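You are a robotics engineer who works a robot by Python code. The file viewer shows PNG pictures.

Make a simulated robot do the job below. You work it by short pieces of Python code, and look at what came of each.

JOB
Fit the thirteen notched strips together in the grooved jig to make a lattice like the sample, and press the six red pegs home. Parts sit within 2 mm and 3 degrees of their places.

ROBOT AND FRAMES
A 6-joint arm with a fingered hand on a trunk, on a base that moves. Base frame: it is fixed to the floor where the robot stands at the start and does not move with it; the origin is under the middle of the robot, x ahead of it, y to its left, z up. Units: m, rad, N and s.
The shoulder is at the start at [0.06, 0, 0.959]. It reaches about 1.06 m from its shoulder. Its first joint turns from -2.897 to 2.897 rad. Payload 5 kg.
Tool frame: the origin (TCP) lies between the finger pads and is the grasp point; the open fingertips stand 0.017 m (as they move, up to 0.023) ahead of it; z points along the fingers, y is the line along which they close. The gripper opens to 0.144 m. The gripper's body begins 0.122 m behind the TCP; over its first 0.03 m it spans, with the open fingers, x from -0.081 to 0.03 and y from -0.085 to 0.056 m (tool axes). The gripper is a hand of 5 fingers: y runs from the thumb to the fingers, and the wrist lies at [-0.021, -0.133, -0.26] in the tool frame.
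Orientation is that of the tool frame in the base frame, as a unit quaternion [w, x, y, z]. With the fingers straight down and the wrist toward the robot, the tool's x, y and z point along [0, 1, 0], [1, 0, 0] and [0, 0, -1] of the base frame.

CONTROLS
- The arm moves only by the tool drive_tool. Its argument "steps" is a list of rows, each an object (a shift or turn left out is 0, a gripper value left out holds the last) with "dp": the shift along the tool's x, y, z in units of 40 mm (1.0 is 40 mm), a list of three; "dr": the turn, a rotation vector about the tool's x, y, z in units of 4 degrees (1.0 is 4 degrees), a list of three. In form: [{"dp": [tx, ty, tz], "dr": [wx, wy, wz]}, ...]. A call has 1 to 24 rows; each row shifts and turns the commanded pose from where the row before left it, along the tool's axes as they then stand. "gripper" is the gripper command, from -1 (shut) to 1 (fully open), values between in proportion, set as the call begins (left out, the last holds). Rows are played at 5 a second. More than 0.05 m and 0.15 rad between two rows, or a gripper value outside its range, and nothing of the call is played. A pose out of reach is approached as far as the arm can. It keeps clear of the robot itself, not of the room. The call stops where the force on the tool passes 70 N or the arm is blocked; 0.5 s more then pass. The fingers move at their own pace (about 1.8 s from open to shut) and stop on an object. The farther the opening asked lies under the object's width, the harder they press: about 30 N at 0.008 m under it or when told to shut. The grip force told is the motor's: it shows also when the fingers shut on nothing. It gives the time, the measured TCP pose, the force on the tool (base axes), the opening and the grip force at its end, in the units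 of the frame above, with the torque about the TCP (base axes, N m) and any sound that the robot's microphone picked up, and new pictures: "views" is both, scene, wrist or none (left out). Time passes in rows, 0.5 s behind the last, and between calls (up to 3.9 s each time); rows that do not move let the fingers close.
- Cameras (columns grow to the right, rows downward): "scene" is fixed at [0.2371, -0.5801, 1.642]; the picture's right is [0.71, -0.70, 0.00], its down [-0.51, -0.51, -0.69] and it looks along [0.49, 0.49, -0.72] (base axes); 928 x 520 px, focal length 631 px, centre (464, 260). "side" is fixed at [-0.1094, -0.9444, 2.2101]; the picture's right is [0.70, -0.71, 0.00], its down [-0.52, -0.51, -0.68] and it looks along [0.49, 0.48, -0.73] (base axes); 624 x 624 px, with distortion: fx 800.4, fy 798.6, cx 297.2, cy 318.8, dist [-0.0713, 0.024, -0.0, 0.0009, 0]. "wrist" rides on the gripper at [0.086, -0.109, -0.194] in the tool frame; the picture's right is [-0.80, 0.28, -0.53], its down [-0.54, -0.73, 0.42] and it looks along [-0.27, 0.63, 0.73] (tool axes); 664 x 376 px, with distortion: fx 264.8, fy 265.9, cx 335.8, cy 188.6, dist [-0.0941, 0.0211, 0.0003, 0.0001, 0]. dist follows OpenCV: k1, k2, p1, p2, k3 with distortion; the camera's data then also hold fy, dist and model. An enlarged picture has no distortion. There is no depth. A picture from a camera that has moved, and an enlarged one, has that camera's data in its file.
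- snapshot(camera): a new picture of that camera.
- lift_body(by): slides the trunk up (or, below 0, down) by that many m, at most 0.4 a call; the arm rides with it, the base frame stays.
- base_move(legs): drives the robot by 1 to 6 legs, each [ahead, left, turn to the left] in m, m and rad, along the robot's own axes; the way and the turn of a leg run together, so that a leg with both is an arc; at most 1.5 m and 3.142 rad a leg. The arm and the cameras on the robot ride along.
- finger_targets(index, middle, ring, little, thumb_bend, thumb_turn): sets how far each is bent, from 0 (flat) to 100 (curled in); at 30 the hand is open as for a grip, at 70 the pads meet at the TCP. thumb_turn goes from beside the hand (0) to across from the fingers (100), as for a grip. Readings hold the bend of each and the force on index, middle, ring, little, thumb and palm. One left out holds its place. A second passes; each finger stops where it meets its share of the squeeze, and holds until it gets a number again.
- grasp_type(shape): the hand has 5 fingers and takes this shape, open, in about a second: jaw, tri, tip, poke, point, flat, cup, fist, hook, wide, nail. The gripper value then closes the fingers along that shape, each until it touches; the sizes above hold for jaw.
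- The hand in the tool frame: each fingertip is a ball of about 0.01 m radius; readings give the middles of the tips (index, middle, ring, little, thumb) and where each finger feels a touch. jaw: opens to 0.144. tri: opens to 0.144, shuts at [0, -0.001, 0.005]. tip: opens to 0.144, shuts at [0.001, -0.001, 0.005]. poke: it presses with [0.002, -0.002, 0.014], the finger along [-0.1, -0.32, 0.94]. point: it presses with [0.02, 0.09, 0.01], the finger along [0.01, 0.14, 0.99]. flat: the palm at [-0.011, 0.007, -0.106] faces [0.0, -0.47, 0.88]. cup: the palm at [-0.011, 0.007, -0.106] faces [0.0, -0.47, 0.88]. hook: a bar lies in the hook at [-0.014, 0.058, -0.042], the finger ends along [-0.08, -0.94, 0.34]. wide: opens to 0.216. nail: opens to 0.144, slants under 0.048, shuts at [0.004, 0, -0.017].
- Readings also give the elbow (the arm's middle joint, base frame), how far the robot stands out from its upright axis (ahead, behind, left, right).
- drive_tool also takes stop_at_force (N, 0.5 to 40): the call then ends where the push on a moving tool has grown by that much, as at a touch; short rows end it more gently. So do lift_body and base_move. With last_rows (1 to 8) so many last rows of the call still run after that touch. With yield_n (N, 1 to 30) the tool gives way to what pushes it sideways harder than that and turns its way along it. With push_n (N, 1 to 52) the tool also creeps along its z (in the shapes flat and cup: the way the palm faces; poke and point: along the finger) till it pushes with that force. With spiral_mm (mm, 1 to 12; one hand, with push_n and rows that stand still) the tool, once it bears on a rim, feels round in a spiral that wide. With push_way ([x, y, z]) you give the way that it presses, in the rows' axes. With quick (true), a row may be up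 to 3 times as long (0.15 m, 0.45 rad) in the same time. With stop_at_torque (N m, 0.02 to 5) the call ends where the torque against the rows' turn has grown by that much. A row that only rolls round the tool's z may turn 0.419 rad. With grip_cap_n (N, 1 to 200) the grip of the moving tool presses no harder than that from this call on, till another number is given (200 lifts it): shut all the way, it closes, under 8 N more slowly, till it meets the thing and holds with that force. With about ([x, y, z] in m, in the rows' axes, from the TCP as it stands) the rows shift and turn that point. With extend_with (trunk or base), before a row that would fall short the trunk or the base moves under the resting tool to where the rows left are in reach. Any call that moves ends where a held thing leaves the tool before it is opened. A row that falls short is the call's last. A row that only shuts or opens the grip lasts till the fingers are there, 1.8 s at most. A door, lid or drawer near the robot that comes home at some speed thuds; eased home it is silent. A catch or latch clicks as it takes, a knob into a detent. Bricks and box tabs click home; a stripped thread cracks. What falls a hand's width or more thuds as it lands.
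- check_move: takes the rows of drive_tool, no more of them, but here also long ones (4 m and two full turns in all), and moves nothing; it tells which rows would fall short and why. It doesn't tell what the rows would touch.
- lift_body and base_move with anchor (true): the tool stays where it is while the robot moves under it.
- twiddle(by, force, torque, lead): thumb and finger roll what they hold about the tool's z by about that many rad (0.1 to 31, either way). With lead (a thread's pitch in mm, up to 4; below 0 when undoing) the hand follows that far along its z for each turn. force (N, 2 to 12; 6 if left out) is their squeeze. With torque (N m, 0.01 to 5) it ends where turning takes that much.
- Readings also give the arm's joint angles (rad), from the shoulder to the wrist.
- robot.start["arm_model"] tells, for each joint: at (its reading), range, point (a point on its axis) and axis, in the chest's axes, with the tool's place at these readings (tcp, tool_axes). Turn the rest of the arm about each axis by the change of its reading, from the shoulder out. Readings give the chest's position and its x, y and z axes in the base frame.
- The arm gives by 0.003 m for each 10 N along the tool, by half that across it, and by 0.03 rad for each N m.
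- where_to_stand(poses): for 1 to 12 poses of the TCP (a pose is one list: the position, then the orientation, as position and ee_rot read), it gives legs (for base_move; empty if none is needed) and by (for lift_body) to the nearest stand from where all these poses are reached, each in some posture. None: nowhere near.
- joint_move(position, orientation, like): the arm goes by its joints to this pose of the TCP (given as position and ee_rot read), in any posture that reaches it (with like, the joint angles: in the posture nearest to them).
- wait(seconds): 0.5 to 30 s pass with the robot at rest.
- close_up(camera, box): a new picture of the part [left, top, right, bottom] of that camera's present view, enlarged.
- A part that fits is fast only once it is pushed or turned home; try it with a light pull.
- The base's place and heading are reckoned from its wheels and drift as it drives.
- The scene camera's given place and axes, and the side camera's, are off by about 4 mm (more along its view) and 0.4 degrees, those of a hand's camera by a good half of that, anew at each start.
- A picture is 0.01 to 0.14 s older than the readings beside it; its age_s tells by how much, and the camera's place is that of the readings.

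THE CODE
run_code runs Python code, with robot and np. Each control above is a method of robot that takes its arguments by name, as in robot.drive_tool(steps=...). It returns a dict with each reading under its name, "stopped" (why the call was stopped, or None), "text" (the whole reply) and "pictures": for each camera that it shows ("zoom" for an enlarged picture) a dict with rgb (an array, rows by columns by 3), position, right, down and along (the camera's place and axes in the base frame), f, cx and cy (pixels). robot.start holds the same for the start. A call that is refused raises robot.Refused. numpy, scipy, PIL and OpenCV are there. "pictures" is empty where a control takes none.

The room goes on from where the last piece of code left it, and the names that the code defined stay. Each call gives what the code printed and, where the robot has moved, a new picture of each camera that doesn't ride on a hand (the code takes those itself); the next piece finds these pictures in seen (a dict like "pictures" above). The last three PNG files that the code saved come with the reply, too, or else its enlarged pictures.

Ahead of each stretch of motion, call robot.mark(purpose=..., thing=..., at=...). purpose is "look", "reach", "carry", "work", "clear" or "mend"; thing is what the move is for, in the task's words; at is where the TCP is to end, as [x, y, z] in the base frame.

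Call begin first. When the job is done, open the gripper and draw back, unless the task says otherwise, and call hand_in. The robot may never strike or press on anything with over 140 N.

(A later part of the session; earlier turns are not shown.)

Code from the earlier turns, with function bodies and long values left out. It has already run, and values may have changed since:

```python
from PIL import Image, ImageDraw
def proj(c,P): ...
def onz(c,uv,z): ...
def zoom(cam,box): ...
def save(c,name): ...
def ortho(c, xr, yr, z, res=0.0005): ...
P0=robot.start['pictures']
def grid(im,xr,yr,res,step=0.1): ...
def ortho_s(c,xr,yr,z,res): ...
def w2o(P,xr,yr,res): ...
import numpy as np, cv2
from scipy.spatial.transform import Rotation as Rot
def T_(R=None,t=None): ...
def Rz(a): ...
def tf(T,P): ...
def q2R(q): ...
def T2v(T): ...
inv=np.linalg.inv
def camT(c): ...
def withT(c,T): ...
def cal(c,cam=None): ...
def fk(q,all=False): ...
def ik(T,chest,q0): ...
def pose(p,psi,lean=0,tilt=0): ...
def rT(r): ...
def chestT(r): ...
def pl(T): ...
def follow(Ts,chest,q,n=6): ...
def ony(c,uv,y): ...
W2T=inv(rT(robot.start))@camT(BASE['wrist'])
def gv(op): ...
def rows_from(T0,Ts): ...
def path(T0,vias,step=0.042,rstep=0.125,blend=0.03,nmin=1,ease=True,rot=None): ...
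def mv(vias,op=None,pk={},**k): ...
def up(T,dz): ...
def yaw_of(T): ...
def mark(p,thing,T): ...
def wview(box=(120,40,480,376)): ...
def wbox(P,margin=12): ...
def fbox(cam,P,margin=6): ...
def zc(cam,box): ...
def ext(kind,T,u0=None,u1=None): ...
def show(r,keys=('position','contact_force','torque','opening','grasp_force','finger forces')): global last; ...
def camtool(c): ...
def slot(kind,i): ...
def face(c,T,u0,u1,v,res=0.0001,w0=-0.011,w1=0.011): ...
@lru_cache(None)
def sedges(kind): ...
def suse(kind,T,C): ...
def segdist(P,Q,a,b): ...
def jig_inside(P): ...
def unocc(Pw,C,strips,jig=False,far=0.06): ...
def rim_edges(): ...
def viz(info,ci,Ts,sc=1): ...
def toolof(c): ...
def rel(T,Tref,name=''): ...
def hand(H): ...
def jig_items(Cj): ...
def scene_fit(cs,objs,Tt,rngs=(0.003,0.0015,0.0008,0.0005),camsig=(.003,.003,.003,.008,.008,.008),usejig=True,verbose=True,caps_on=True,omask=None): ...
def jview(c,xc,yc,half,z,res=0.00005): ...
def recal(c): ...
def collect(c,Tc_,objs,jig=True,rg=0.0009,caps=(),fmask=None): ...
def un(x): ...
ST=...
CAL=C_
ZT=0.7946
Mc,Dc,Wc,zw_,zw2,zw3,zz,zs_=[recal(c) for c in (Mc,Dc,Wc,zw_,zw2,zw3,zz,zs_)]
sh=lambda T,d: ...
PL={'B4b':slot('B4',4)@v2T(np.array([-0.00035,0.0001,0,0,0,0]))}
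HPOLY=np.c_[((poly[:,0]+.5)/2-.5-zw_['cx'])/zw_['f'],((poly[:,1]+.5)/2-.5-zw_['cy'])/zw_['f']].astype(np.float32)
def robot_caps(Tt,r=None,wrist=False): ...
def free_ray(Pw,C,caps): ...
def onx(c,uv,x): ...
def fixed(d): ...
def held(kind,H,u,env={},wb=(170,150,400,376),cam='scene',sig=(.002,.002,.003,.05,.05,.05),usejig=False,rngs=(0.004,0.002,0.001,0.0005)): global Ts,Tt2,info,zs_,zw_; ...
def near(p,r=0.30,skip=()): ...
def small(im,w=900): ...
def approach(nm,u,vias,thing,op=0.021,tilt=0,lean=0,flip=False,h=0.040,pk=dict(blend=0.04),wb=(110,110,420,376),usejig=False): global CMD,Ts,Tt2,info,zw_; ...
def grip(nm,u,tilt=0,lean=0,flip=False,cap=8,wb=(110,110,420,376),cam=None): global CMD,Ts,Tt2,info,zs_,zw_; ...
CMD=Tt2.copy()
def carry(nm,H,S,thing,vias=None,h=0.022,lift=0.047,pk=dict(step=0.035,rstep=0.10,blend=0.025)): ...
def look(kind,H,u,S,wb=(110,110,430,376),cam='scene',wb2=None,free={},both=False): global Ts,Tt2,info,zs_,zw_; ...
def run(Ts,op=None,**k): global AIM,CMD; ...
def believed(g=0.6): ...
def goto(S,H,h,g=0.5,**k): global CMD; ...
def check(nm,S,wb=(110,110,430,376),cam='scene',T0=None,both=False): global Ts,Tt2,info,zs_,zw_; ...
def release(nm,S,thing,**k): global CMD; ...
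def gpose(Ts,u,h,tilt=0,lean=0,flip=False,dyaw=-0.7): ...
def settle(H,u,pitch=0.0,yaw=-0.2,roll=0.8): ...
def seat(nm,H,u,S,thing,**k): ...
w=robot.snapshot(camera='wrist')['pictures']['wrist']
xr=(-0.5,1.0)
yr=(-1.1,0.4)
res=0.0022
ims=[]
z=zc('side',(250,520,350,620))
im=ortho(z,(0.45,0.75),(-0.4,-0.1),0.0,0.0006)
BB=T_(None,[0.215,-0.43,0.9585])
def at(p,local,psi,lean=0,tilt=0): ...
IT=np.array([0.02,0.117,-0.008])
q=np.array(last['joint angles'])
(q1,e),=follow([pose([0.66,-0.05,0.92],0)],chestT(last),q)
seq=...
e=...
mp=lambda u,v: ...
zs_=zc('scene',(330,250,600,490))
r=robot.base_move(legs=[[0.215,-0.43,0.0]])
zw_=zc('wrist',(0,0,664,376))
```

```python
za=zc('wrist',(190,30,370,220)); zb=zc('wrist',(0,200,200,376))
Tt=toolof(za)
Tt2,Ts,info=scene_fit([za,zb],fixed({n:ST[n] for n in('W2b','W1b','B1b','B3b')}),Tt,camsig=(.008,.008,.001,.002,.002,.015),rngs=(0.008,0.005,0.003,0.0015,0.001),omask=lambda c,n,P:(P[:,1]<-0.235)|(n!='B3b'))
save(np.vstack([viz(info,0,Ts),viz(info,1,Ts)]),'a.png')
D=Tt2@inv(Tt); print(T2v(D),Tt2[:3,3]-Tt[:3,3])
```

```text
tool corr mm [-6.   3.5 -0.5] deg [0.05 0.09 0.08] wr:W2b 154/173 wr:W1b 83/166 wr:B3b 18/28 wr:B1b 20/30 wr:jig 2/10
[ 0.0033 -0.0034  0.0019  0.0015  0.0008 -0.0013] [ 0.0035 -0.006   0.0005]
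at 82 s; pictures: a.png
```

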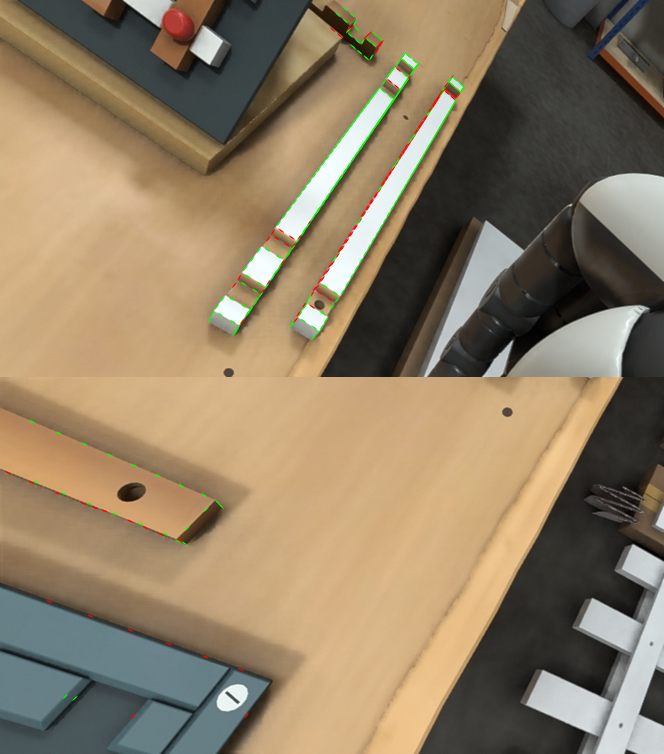

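```python
def setWC(Tseen,Tread_raw):
    global WC
    D=Tseen@inv(Tread_raw); R=Rz(np.arctan2(D[1,0],D[0,0])); t=Tseen[:3,3]-R@Tread_raw[:3,3]; t[2]=0; WC=T_(R,t); print('WC',T2v(WC))
setWC(Tt2,Tt)
def rT(r): return WC@T_(q2R(r['ee_rot']),r['position'])
def chestT(r): return WC@T_(Rot.from_matrix(np.array(r['chest axes']).T).as_matrix(),r['chest position'])
def zc(cam,box):
    z=zoom(cam,box); z['cam']=cam; raw=camT(z)
    if cam=='wrist': raw=WC@raw
    c=withT(z,raw@CAL[cam]); c['raw']=raw; return c
def mark(p,thing,T): robot.mark(purpose=p,thing=thing,at=[round(float(v),4) for v in tf(inv(WC),T[:3,3] if np.ndim(T)==2 else T)])
mark('reach','far white strip with holes',at([0.964,-0.365,0.818],IT,20,0,-12))
r=show(robot.grasp_type(shape='flat')); print(r['bend'],r['fingertips'])
r=show(robot.finger_targets(index=16)); print(r['bend'],r['fingertips']); CMD=rT(r); AIM=None
Image.fromarray(zc('wrist',(150,0,560,260))['rgb']).save('a.png'); save(zc('scene',(690,215,880,345)),'b.png')
```

```text
WC [ 0.004  -0.0048  0.      0.      0.     -0.0013]
position=[0.8973, -0.4264, 0.8972]; contact_force=[0.2, -0.1, 0.2]; torque=[-0.03, -0.04, 0.01]; opening=0.1359; grasp_force=0.0; finger forces=[0.1, 0.0, 0.0, 0.1, 0.1, 0.0]
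[4.0, 1.0, 4.0, 13.0, 73.0, 14.0] [[0.0149, 0.1318, -0.0303], [-0.0155, 0.15, -0.0252], [-0.0463, 0.1319, -0.0267], [-0.0771, 0.0961, -0.0406], [0.0632, 0.0767, -0.0649]]
position=[0.8969, -0.4264, 0.8969]; contact_force=[-0.6, 0.1, -0.5]; torque=[-0.02, 0.01, 0.06]; opening=0.0619; grasp_force=0.1; finger forces=[0.1, 0.0, 0.1, 0.0, 0.1, 0.0]
    mean force : [-0.16, 0.21, 0.06]
[6.0, 0.0, 0.0, 0.0, 32.0, 1.0] [[0.0123, 0.1265, -0.0241], [-0.0153, 0.1509, -0.0282], [-0.0462, 0.1389, -0.0338], [-0.0778, 0.1075, -0.0509], [0.0589, 0.079, -0.065]]
at 84 s; pictures: scene, side, a.png, b.png
```

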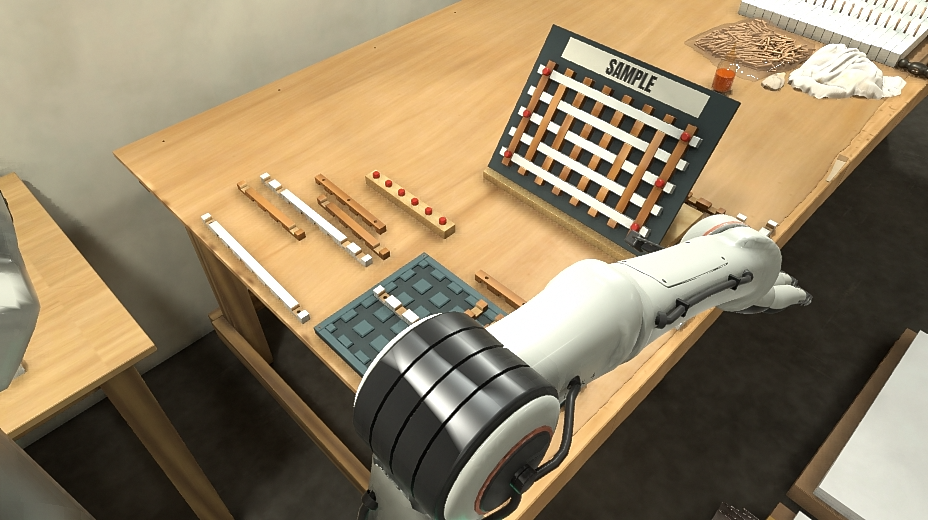

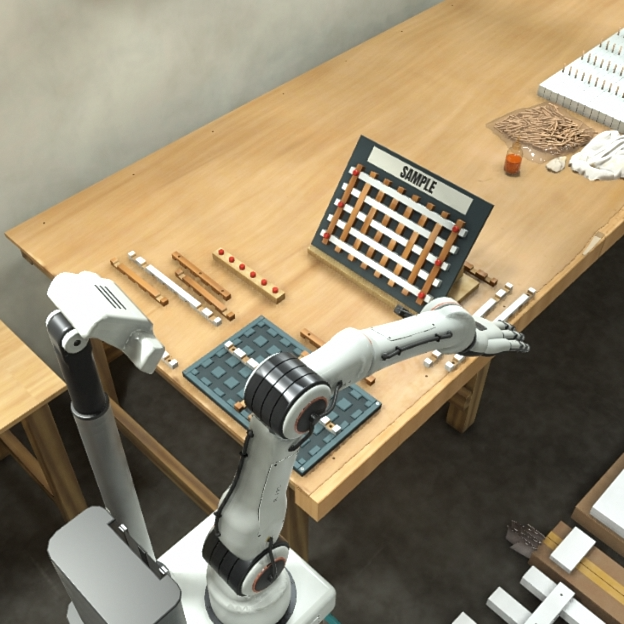

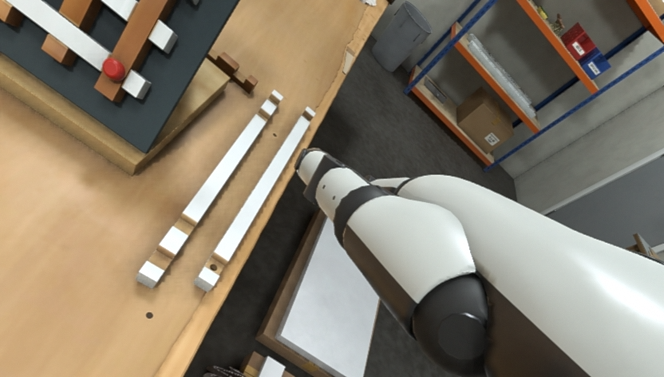

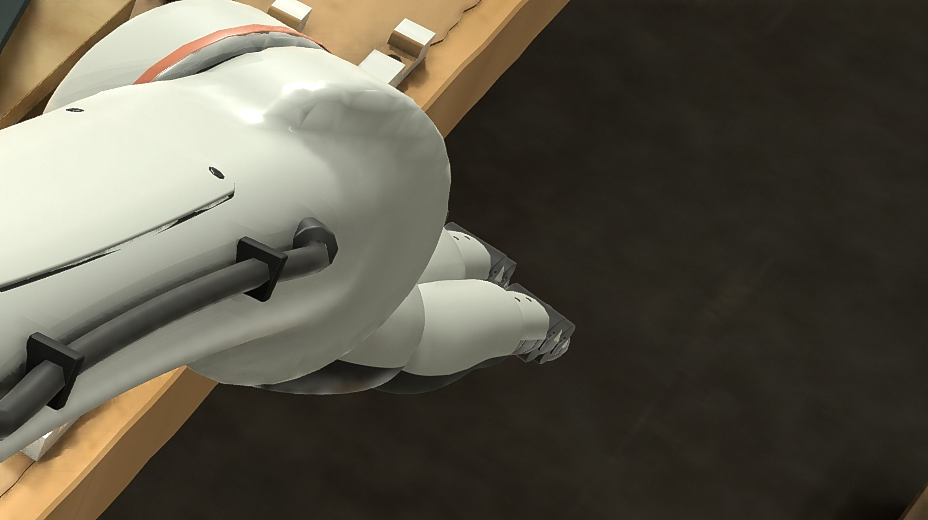

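```python
r=robot.snapshot(camera='wrist'); print(r['text'])
z=zc('wrist',(280,60,480,200)); ct=withT(z,W2T@CAL['wrist']); im=z['rgb'].copy()
for p in (r.get('fingertips') or last['fingertips']): cv2.circle(im,tuple(int(v) for v in proj(ct,np.array(p))),4,(255,0,0),-1)
save(im,'a.png'); save(zc('side',(450,290,545,385)),'b.png')
```

```text
taken
at 84 s; pictures: a.png, b.png
```

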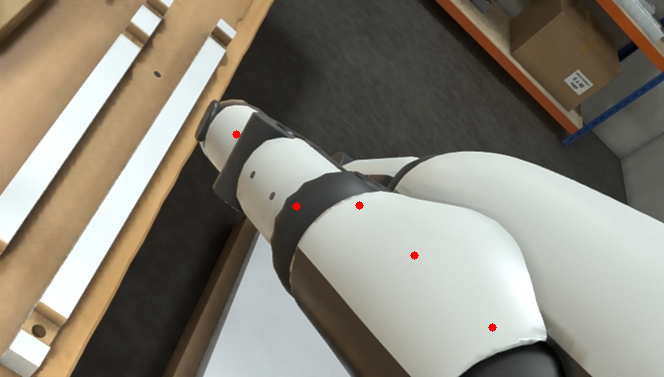

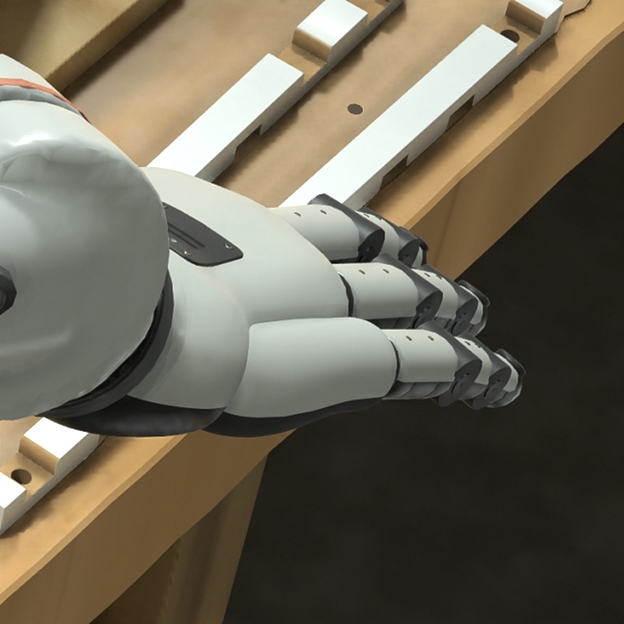

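```python
r=show(robot.finger_targets(index=22)); print(r['bend'],r['fingertips']); CMD=rT(r)
z=zc('wrist',(280,60,480,200)); ct=withT(z,W2T@CAL['wrist']); im=z['rgb'].copy()
for p in last['fingertips']: cv2.circle(im,tuple(int(v) for v in proj(ct,np.array(p))),4,(255,0,0),-1)
save(im,'a.png'); save(zc('side',(450,290,545,385)),'b.png')
```

```text
position=[0.8969, -0.4264, 0.8969]; contact_force=[0.2, 0.4, 0.3]; torque=[-0.01, -0.01, 0.02]; opening=0.0627; grasp_force=0.0; finger forces=[0.0, 0.0, 0.0, 0.0, 0.1, 0.1]
    mean force : [-0.1, -0.29, 0.1]
[11.0, 0.0, 0.0, 0.0, 32.0, 1.0] [[0.0125, 0.1183, -0.0157], [-0.0153, 0.1509, -0.0282], [-0.0462, 0.1389, -0.0338], [-0.0778, 0.1075, -0.0509], [0.0589, 0.079, -0.065]]
at 85 s; pictures: scene, side, a.png, b.png
```

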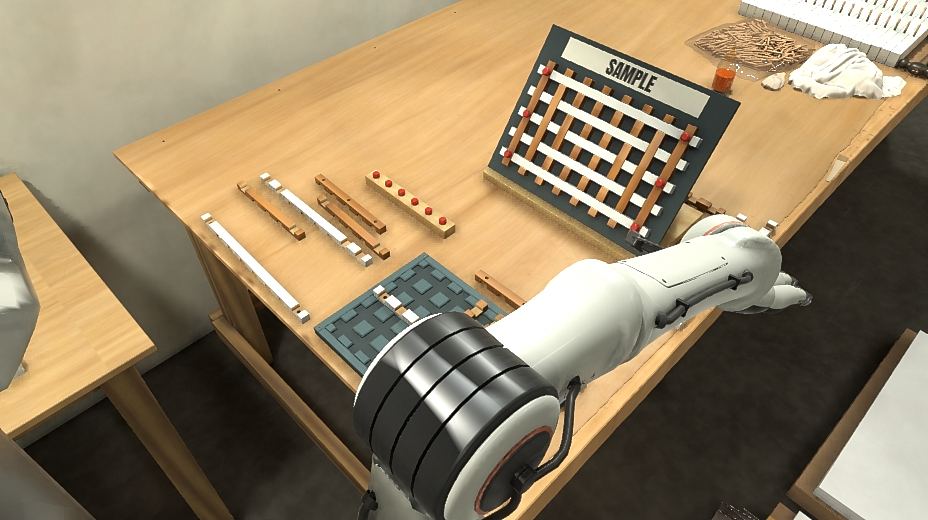

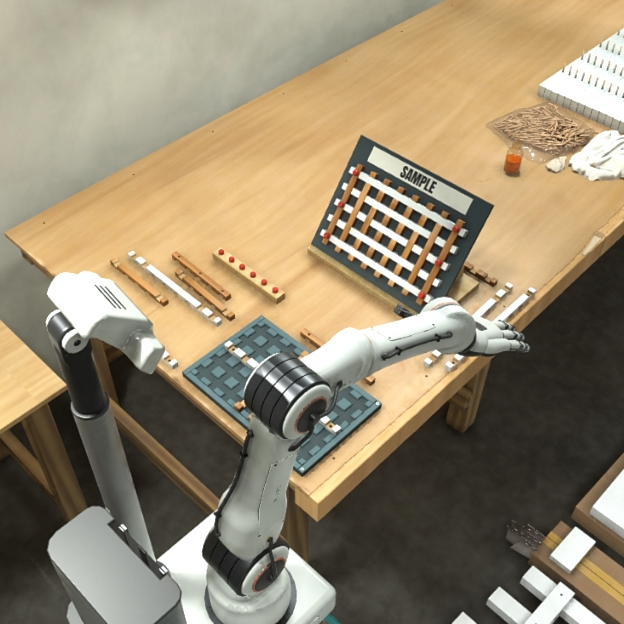

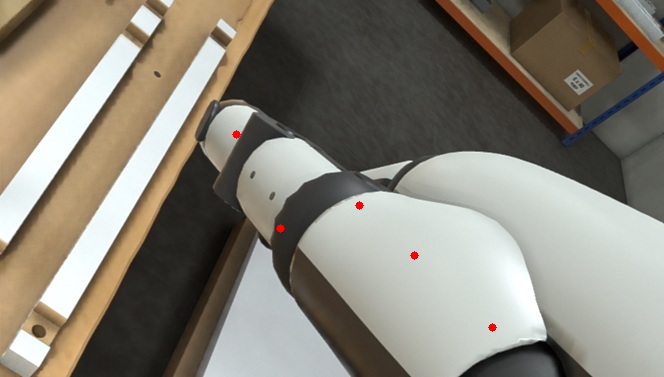

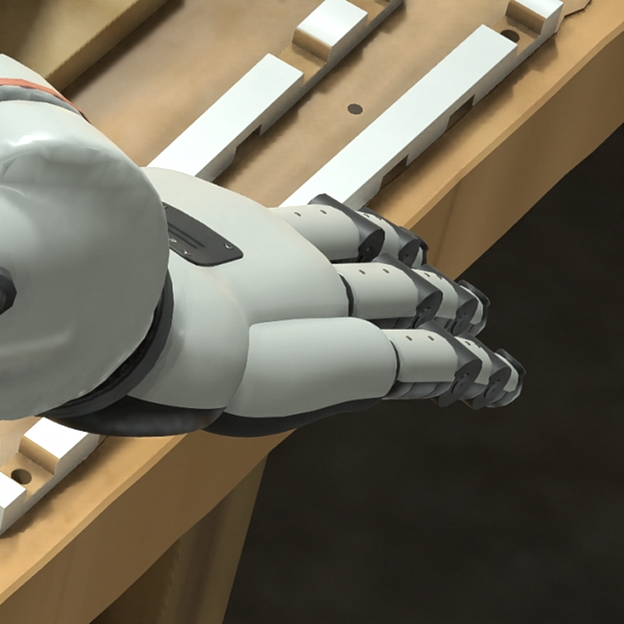

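```python
IT=np.array([0.0125,0.1183,-0.0157]); RB=0.0077
z=zc('wrist',(150,0,560,260)); poly=np.array([(288,166),(302,140),(324,142),(375,175),(410,170),(447,165),(503,190),(664,258),(1100,450),(1100,900),(440,900),(412,377),(403,333),(345,275),(312,225),(296,190)],float)
HP_TIP=HPOLY.copy(); HP_FLAT=np.c_[(poly[:,0]-z['cx'])/z['f'],(poly[:,1]-z['cy'])/z['f']].astype(np.float32); HPOLY=HP_FLAT
ST['W1b']=ST['W1b']@T_(Rz(np.pi)); ST['W2b']=ST['W2b']@T_(Rz(np.pi))
p0=tf(ST['W1b'],[-0.134,0,0.0079+RB]); print(p0)
Th=at(p0+[0,0,0.018],IT,62,0,-12); mark('reach','far white strip with holes',up(Th,-0.018))
Ts_=path(CMD,[up(Th,0.025),Th],blend=0.03); print(robot.check_move(steps=rows_from(CMD,Ts_))['text'][:200])
r=run(Ts_)
def locate(env,box,sig=(.003,.003,.002,.003,.003,.003),usejig=False,rngs=(0.004,0.002,0.001,0.0006),omask=None,extra=[],free={}):
    global zw_,Tt2,Ts,info,CMD
    zw_=zc('wrist',box); Tt2,Ts,info=scene_fit([zw_]+extra,{**fixed(env),**free},toolof(zw_),camsig=sig,usejig=usejig,rngs=rngs,omask=omask); save(small(viz(info,0,Ts,2),1000),'a.png'); return Tt2
locate({n:ST[n] for n in('W2b','W1b','B1b')},(130,30,560,270))
print('tip',tf(Tt2,IT),'wanted',p0)
```

```text
[ 1.0025 -0.3649  0.8181]
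every row is in reach
fingertips at the last pose, as now bent (base frame): [[0.999, -0.359, 0.837], [1.037, -0.345, 0.855], [1.058, -0.371, 0.859], [1.07, -0.417, 0.869], [0.936, -0.38, 0.876]]
position=[0.9557, -0.4622, 0.7971]; contact_force=[0.3, 0.5, 0.3]; torque=[-0.03, -0.03, -0.01]; opening=0.0636; grasp_force=0.1; finger forces=[0.1, 0.0, 0.0, 0.0, 0.0, 0.0]
   aim-meas mm [-2.2 -1.   0.8] deg [0.2  0.03 0.11] tips [0.0109, 0.0979, -0.0042] [0.0589, 0.079, -0.065]
tool corr mm [-2.3 -0.2 -1.3] deg [ 0.11 -0.02  0.05] wr:W2b 24/35 wr:W1b 21/33 wr:B1b 13/13
tip [ 1.0033 -0.364   0.8379] wanted [ 1.0025 -0.3649  0.8181]
at 88 s; pictures: scene, side, a.png
```

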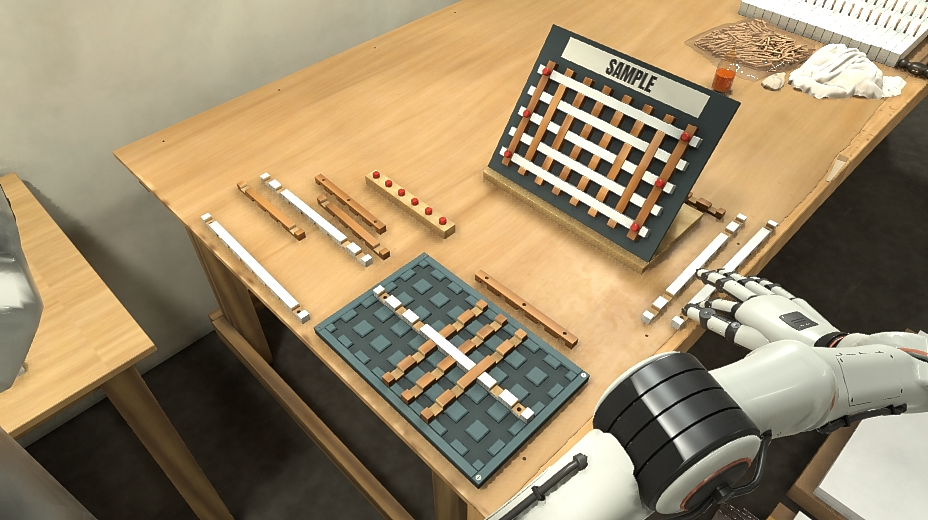

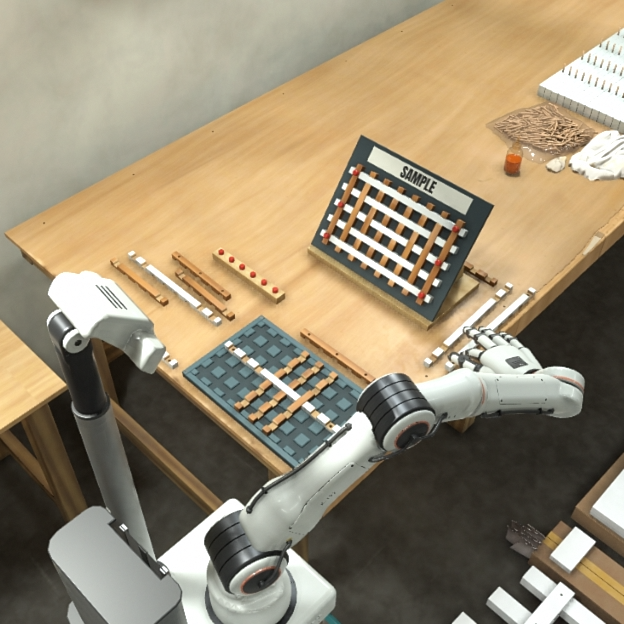

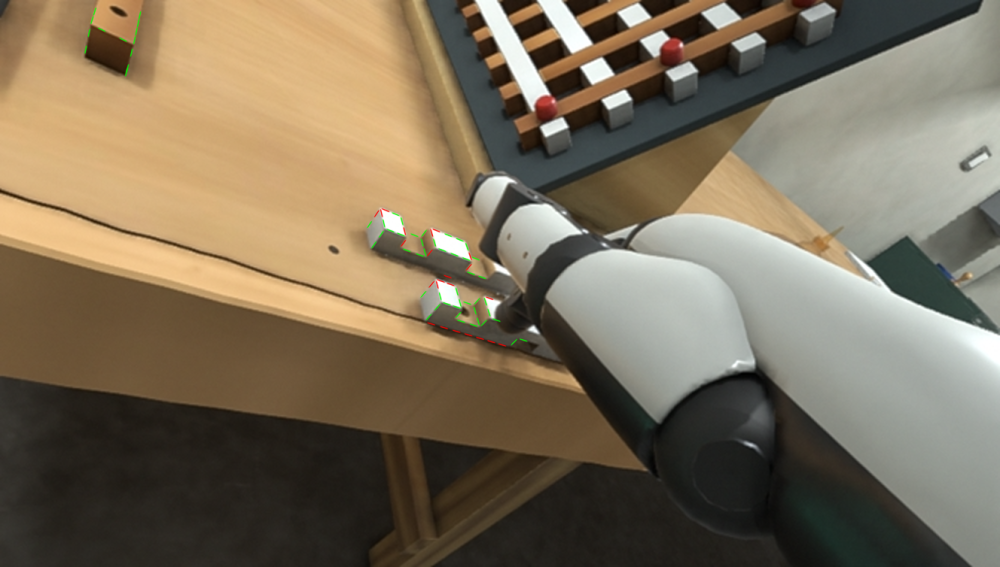

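```python
IT=np.array([0.0109,0.0979,-0.0042])
z=zc('wrist',(300,130,410,200)); ct=withT(z,W2T@CAL['wrist']); im=z['rgb'].copy(); c=proj(ct,IT); rad=RB*z['f']/((IT-ct['position'])@ct['along'])
im=(255*(im/255.)**0.6).astype(np.uint8); cv2.circle(im,tuple(int(v) for v in c),int(rad),(255,0,0),1); save(im,'b.png')
CMD=believed(0.8)
Tg=at(p0,IT,62,0,-18)
r=run(path(CMD,[up(Tg,0.009)],nmin=3)+[up(Tg,d) for d in (0.005,0.002,-0.001,-0.004)],stop_at_force=2.5)
print('tip',tf(rT(r),r['fingertips'][0]))
zs_=zc('scene',(640,255,795,342)); save(zs_,'c.png')
```

```text
seen-aim mm [-0.7  1.5 -1.6] deg [ 0.03  0.03 -0.15]
STOP: stopped in row 6: the force on the tool changed by as much as was asked; the commanded pos; position=[0.9645, -0.4449, 0.79]; contact_force=[0.3, 0.1, 2.5]; torque=[0.17, -0.07, -0.06]; opening=0.0648; grasp_force=0.6; finger forces=[1.9, 0.0, 0.1, 0.0, 0.1, 0.0]
    touch : [[0.0109, 0.0888, 0.0073], None, None, None, None]
   aim-meas mm [-1.  -2.8  9.7] deg [ 0.48 -0.09  0.01] tips [0.0105, 0.0916, -0.0007] [0.0589, 0.079, -0.065]
tip [ 0.9993 -0.3695  0.8197]
at 90 s; pictures: scene, side, b.png, c.png
```

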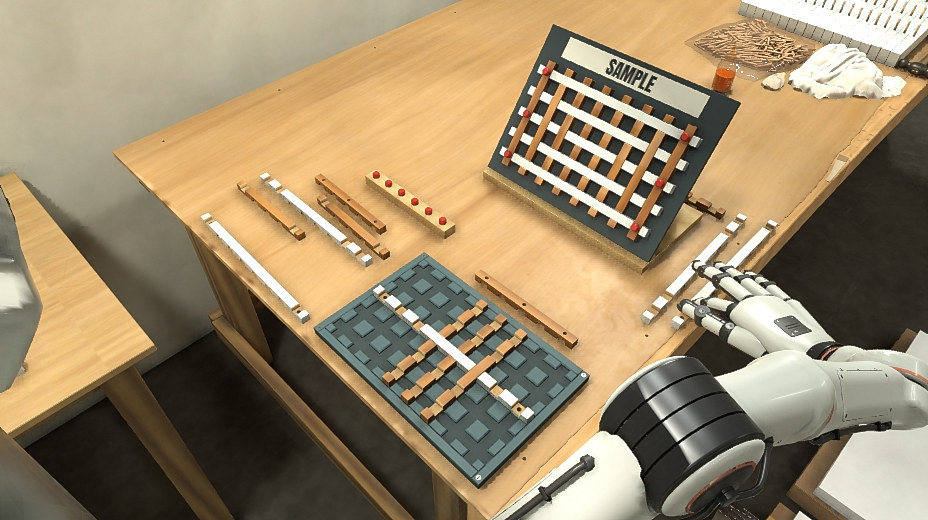

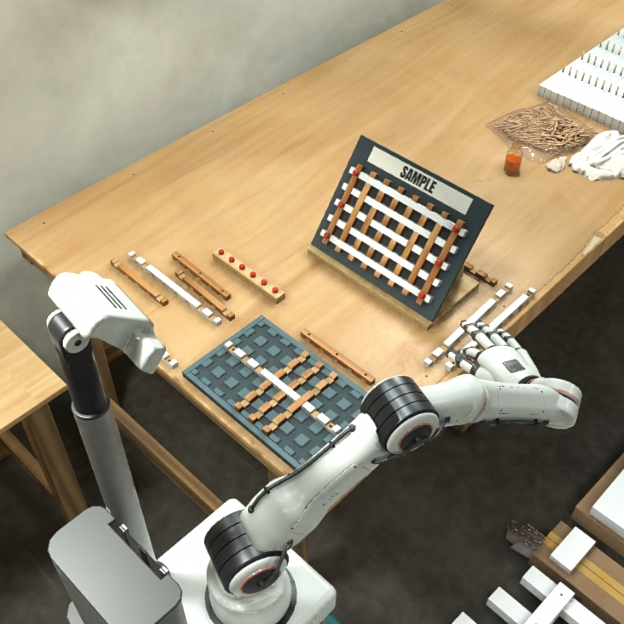

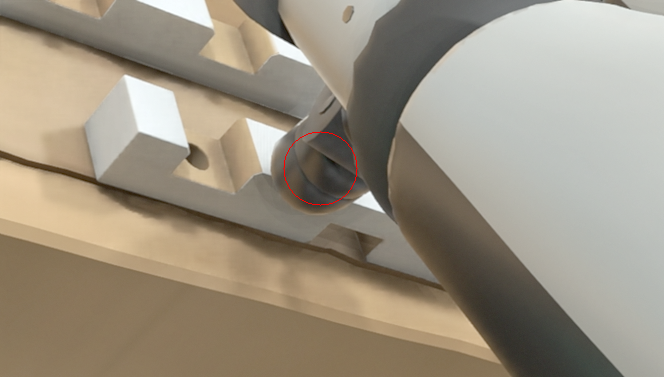

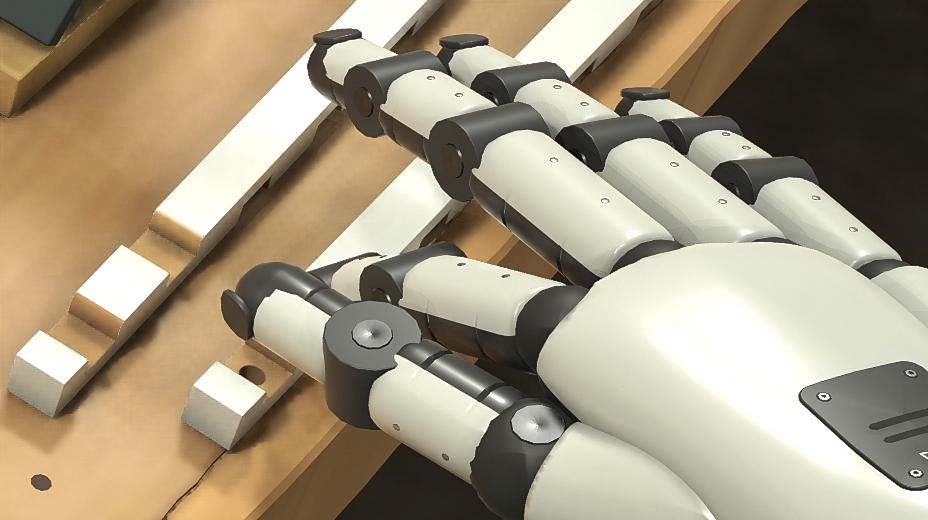

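```python
IT=np.array(last['fingertips'][0]); T0=CMD.copy(); p=tf(T0,IT)
T1=sh(T0,[0.69-p[0],-0.3655-p[1],0]); mark('carry','far white strip with holes',T1)
down=lambda T:[float(v) for v in T[:3,:3].T@np.array([0,0,-1.])]
Ts_=[T0]+path(T0,[T1],step=0.0165); print(len(Ts_),robot.check_move(steps=rows_from(T0,Ts_))['text'][:60])
r=run(Ts_,push_n=3.5,push_way=down(T0)); print('tip',tf(rT(r),r['fingertips'][0]))
zs_=zc('scene',(520,230,780,470)); zd_=zc('side',(340,290,520,470)); save(zs_,'a.png')
```

```text
22 every row is in reach
fingertips at the last pose, as now be
position=[0.6553, -0.4416, 0.7749]; contact_force=[1.2, -0.5, 2.7]; torque=[0.19, -0.03, -0.07]; opening=0.0655; grasp_force=1.7; finger forces=[3.0, 0.0, 0.0, 0.0, 0.1, 0.0]
    touch : [[0.0107, 0.0999, -0.0032], None, None, None, None]
   aim-meas mm [  0.2   5.  -14.3] deg [ 0.07  0.24 -0.1 ] tips [0.0082, 0.1026, -0.0064] [0.0568, 0.0786, -0.065]
tip [ 0.6964 -0.3594  0.8136]
at 95 s; pictures: scene, side, a.png
```

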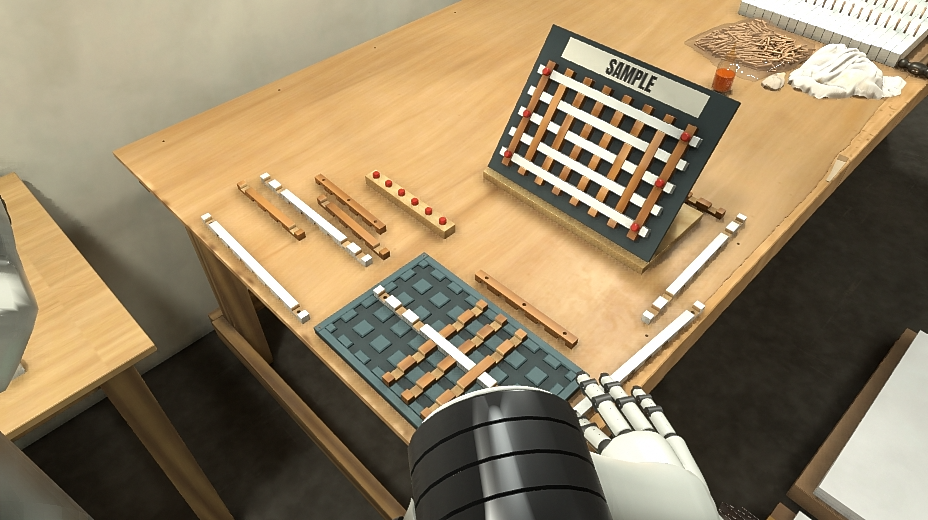

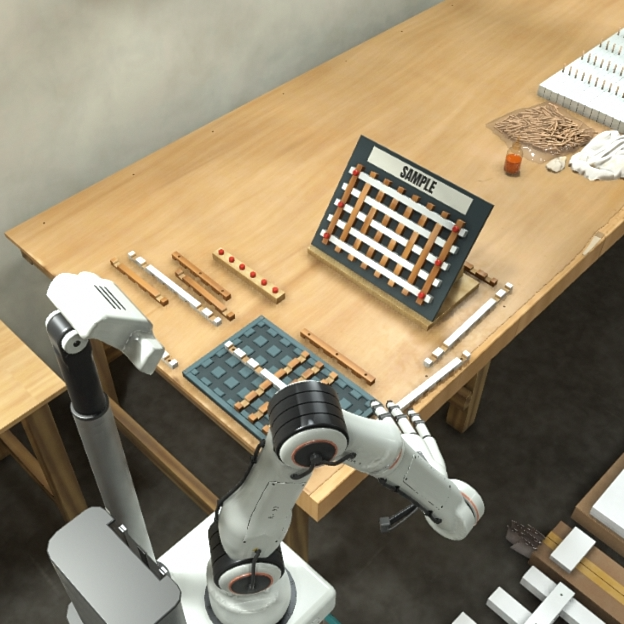

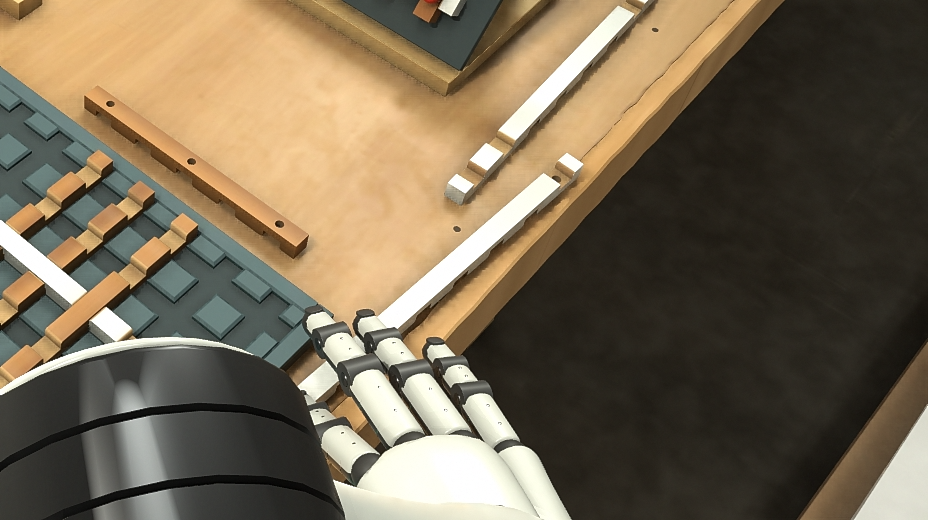

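```python
e=onz(zs_,np.array([570.,162.]),ZT+0.0158); n_=onz(zs_,np.array([395.,315.]),ZT+0.0158); d=(e-n_)/np.linalg.norm(e-n_)
T0=T_(Rz(np.arctan2(d[1],d[0])),e-d*0.1695-[0,0,0.0079]); print(T0[:3,3],yaw_of(T0))
zw_=zc('wrist',(130,30,460,270))
Tt2,Ts,info=scene_fit([zw_,zs_,zd_],{**fixed(PL),**fixed({'B1b':ST['B1b']}),'h':('W1',T0,[.003,.003,0,0,0,.02],False)},toolof(zw_),camsig=(.003,.003,.002,.003,.003,.003),omask=lambda c,n,P:(P[:,0]>0.85)|(c['cam']=='wrist'))
ST['W1b']=Ts['h']; print(ST['W1b'][:3,3],yaw_of(ST['W1b']),'tip in strip frame',tf(inv(ST['W1b'])@Tt2,last['fingertips'][0])*1e3)
save(small(viz(info,0,Ts,2),1000),'a.png')
```

```text
[ 0.8514 -0.3615  0.8025] -3.606721177266849
tool corr mm [ 0.4 -1.1 -1.6] deg [ 0.12 -0.05  0.  ] wr:B4b 16/45 wr:B4a 20/54 wr:W3 24/81 wr:B3a 15/54 wr:B1b 6/21 wr:h 5/12 wr:jig 99/173 sc:h 68/76 si:h 77/81
[ 0.8514 -0.3616  0.8025] -3.631610112119589 tip in strip frame [-154.1807   -7.4959   11.1881]
at 95 s; pictures: a.png
```

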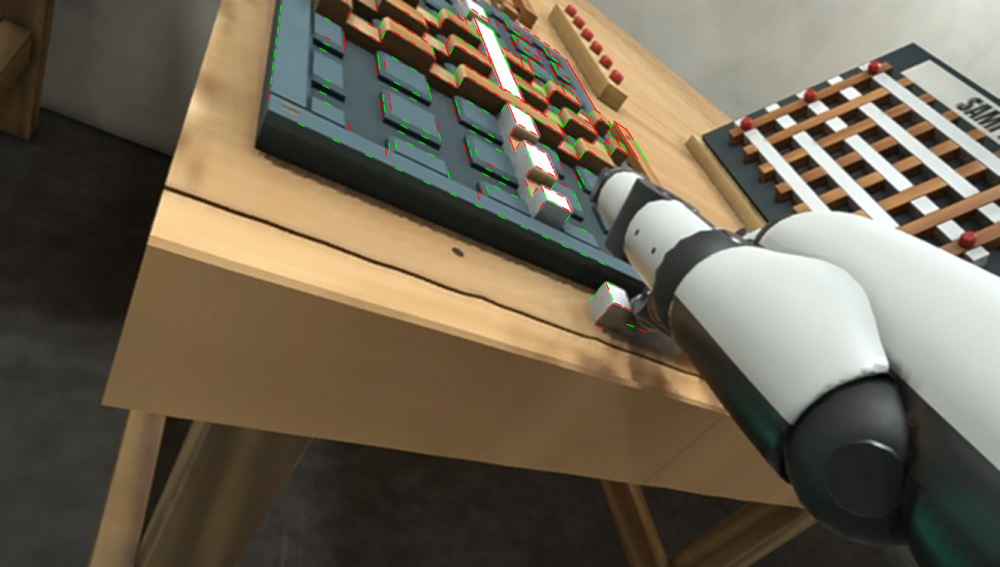

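```python
r=show(robot.wait(seconds=1.0)); print(r['fingertips'][0],r['bend'])
zd_=zc('side',(440,235,520,315)); save(zd_,'a.png')
```

```text
position=[0.6552, -0.4417, 0.7747]; contact_force=[0.3, -1.1, 0.8]; torque=[0.2, -0.03, -0.07]; opening=0.0653; grasp_force=1.3; finger forces=[3.0, 0.0, 0.0, 0.0, 0.1, 0.0]
    mean force : [0.74, -0.11, 2.11]
    touch : [[0.0101, 0.0997, -0.0026], None, None, None, None]
[0.0082, 0.1026, -0.0064] [19.0, 0.0, 0.0, 0.0, 32.0, 3.0]
at 96 s; pictures: scene, side, a.png
```

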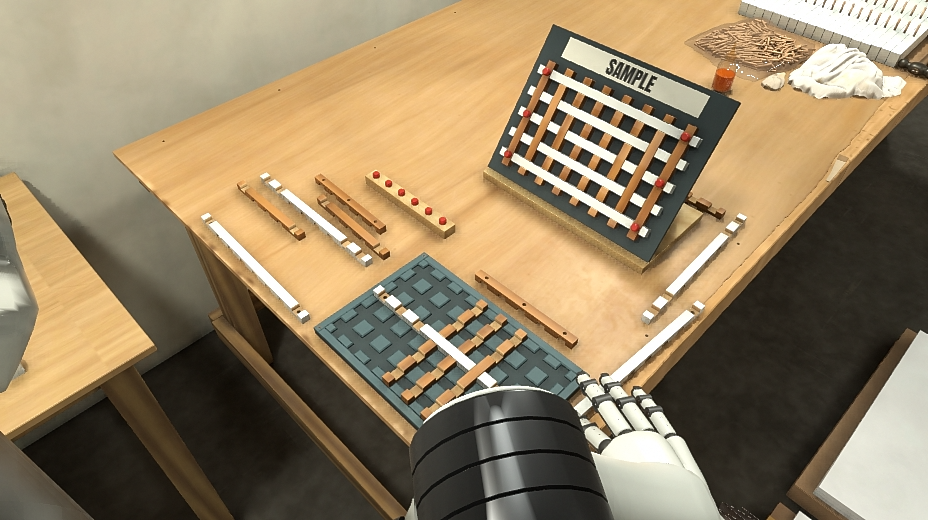

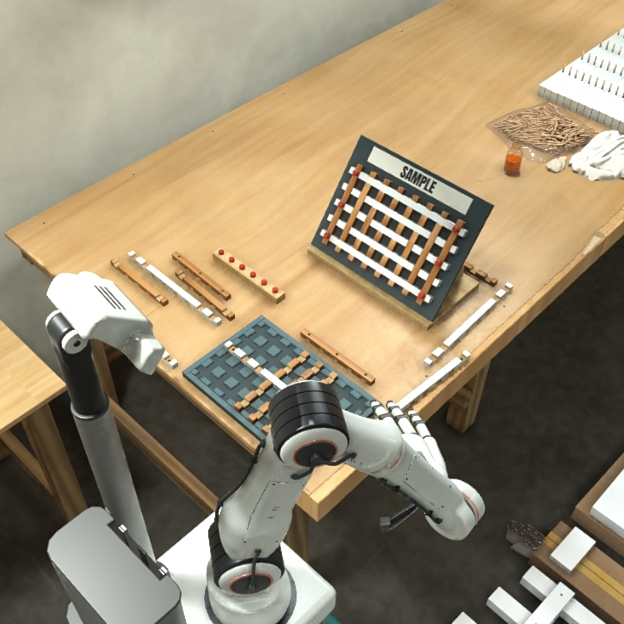

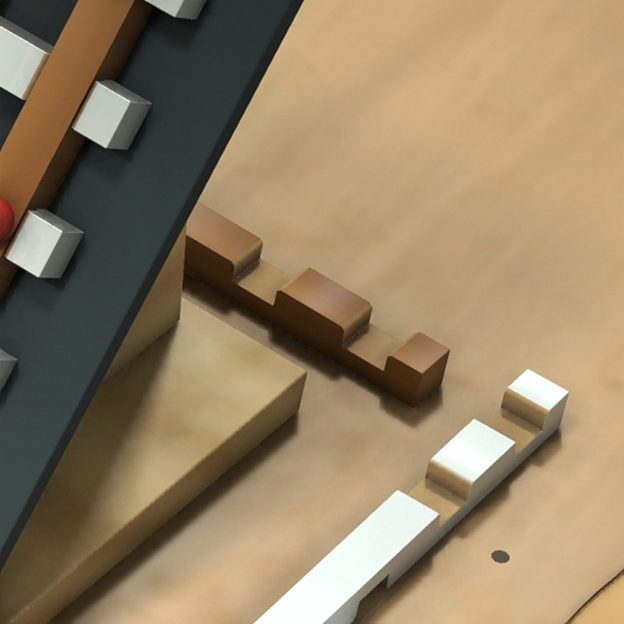

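```python
IT=np.array([0.0105,0.0916,-0.0007]); CMD=Tt2.copy()
p0=tf(ST['W2b'],[-0.154,0,0.0112]); print(p0)
Tg=at(p0,IT,35,0,-18); mark('reach','far white strip without holes',Tg)
r=mv([up(CMD,0.045),sh(up(Tg,0.04),[-0.02,0,0]),up(Tg,0.02)],pk=dict(blend=0.03))
locate({n:ST[n] for n in('W2b','W1b','B1b')},(130,60,500,300))
print('tip',tf(Tt2,last['fingertips'][0]),'wanted',p0)
```

```text
[ 0.9567 -0.3229  0.8137]
position=[0.8882, -0.374, 0.803]; contact_force=[0.2, -0.1, 0.5]; torque=[-0.02, 0.01, -0.02]; opening=0.0648; grasp_force=0.0; finger forces=[0.1, 0.0, 0.0, 0.0, 0.0, 0.0]
   aim-meas mm [-1.  -0.4 -1.9] deg [-0.15 -0.08  0.07] tips [0.0092, 0.102, -0.0047] [0.0568, 0.0786, -0.065]
tool corr mm [-0.1 -0.3 -0.2] deg [ 0.19 -0.14  0.01] wr:W2b 16/41 wr:W1b 89/104 wr:B1b 48/49
tip [ 0.9656 -0.3166  0.8382] wanted [ 0.9567 -0.3229  0.8137]
at 99 s; pictures: scene, side, a.png
```

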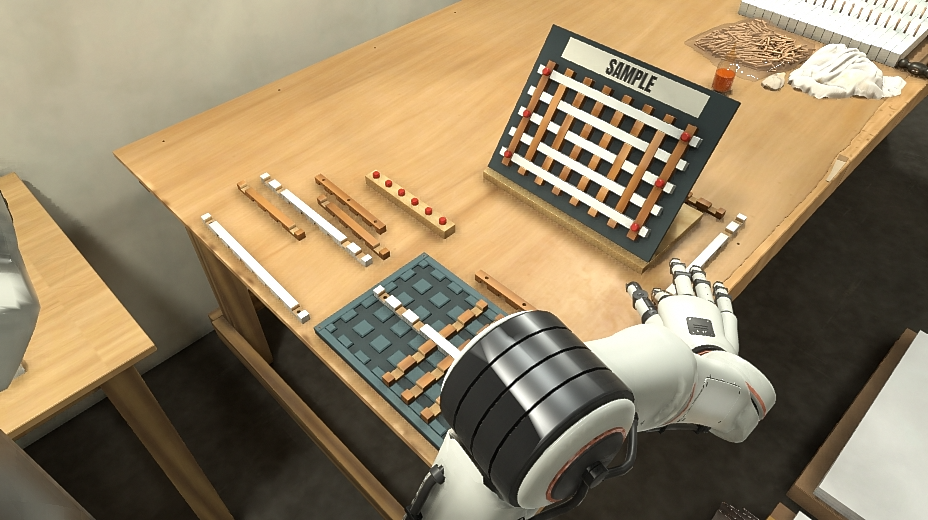

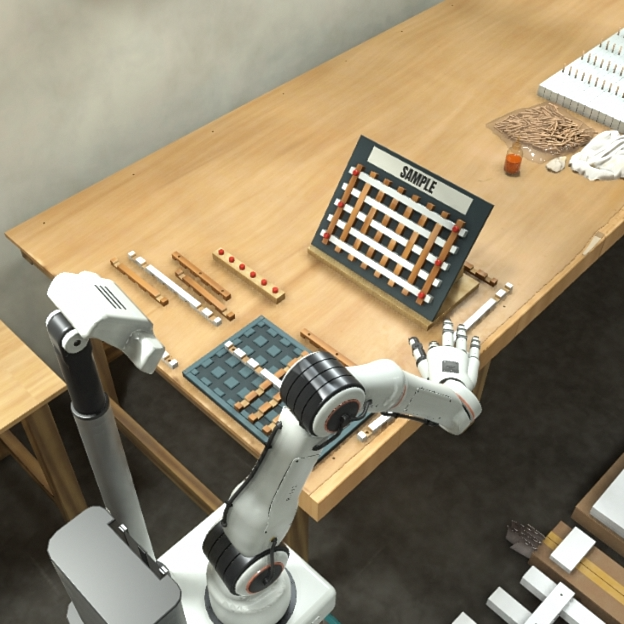

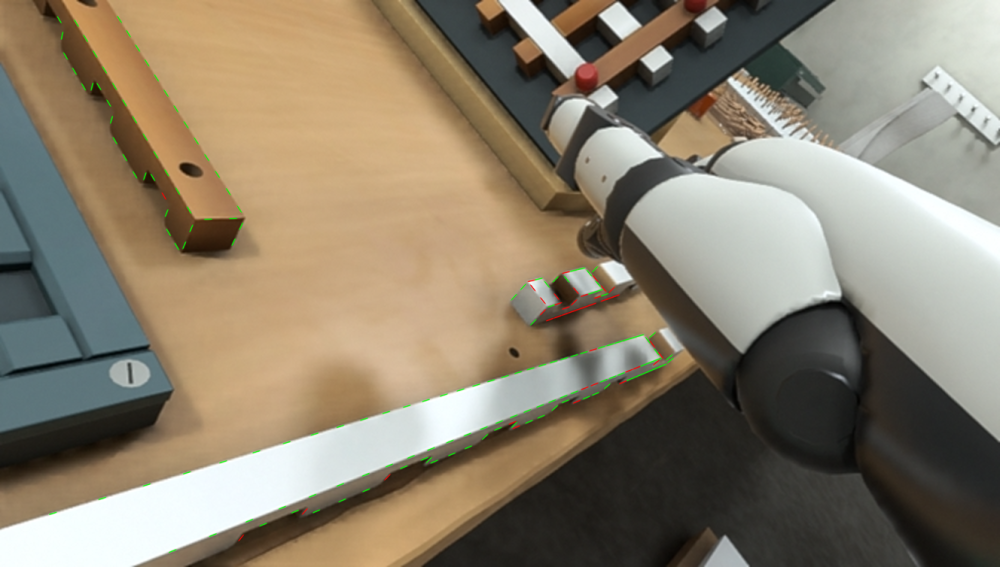

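```python
IT=np.array(last['fingertips'][0]); CMD=believed(0.6)
Tg=at(tf(ST['W2b'],[-0.154,0,0.0092]),IT,35,0,-18)
r=run([up(Tg,d) for d in (0.019,0.013,0.007,0.003,0.0)]); print('tip in strip frame',tf(inv(ST['W2b'])@rT(r),r['fingertips'][0])*1e3)
CMD=AIM.copy(); T1=sh(AIM,[-0.141,-0.002,0]); mark('carry','far white strip without holes',T1)
if r['finger forces'][0]>0.3:
    r=mv(T1,pk=dict(step=0.016))
    zs_=zc('scene',(590,215,770,380)); zd_=zc('side',(370,280,500,410)); save(zd_,'b.png')
    T0=sh(ST['W2b'],[-0.139,-0.003,0])@T_(Rz(-0.012))
    locate({n:ST[n] for n in('W1b','B1b')},(130,60,500,300),extra=[zd_,zs_],free={'h':('W2',T0,[.004,.004,0,0,0,.02],False)},rngs=(0.006,0.004,0.002,0.001,0.0006))
    print(Ts['h'][:3,3],yaw_of(Ts['h']),'tip in strip frame',tf(inv(Ts['h'])@Tt2,last['fingertips'][0])*1e3)
```

```text
seen-aim mm [1.2 1.4 2.4] deg [ 0.39  0.05 -0.07]
position=[0.878, -0.3793, 0.7762]; contact_force=[0.9, 0.2, 2.1]; torque=[0.13, -0.14, -0.02]; opening=0.0648; grasp_force=1.1; finger forces=[2.2, 0.1, 0.0, 0.0, 0.0, 0.0]
    touch : [[0.0112, 0.0971, -0.0041], None, None, None, None]
   aim-meas mm [-1.3  1.5  1. ] deg [ 0.12 -0.08  0.01] tips [0.0092, 0.1044, -0.0062] [0.0568, 0.0786, -0.065]
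tip in strip frame [-154.7465    1.051    12.0728]
position=[0.738, -0.3813, 0.7758]; contact_force=[-0.3, 1.0, -0.4]; torque=[0.01, -0.02, 0.03]; opening=0.0643; grasp_force=0.7; finger forces=[0.4, 0.0, 0.0, 0.0, 0.1, 0.1]
   aim-meas mm [-0.9  0.8  0.3] deg [ 0.01 -0.04  0.08] tips [0.0086, 0.1051, -0.0073] [0.0582, 0.0793, -0.0645]
tool corr mm [-0.4 -0.7 -0.6] deg [ 0.23  0.19 -0.  ] wr:W1b 63/66 wr:B1b 39/49 wr:h 11/16 si:h 124/137 sc:h 128/150
[ 0.9704 -0.3233  0.8025] 0.2877786736402229 tip in strip frame [-152.1998    0.4673   12.5713]
at 103 s; pictures: scene, side, b.png, a.png
```

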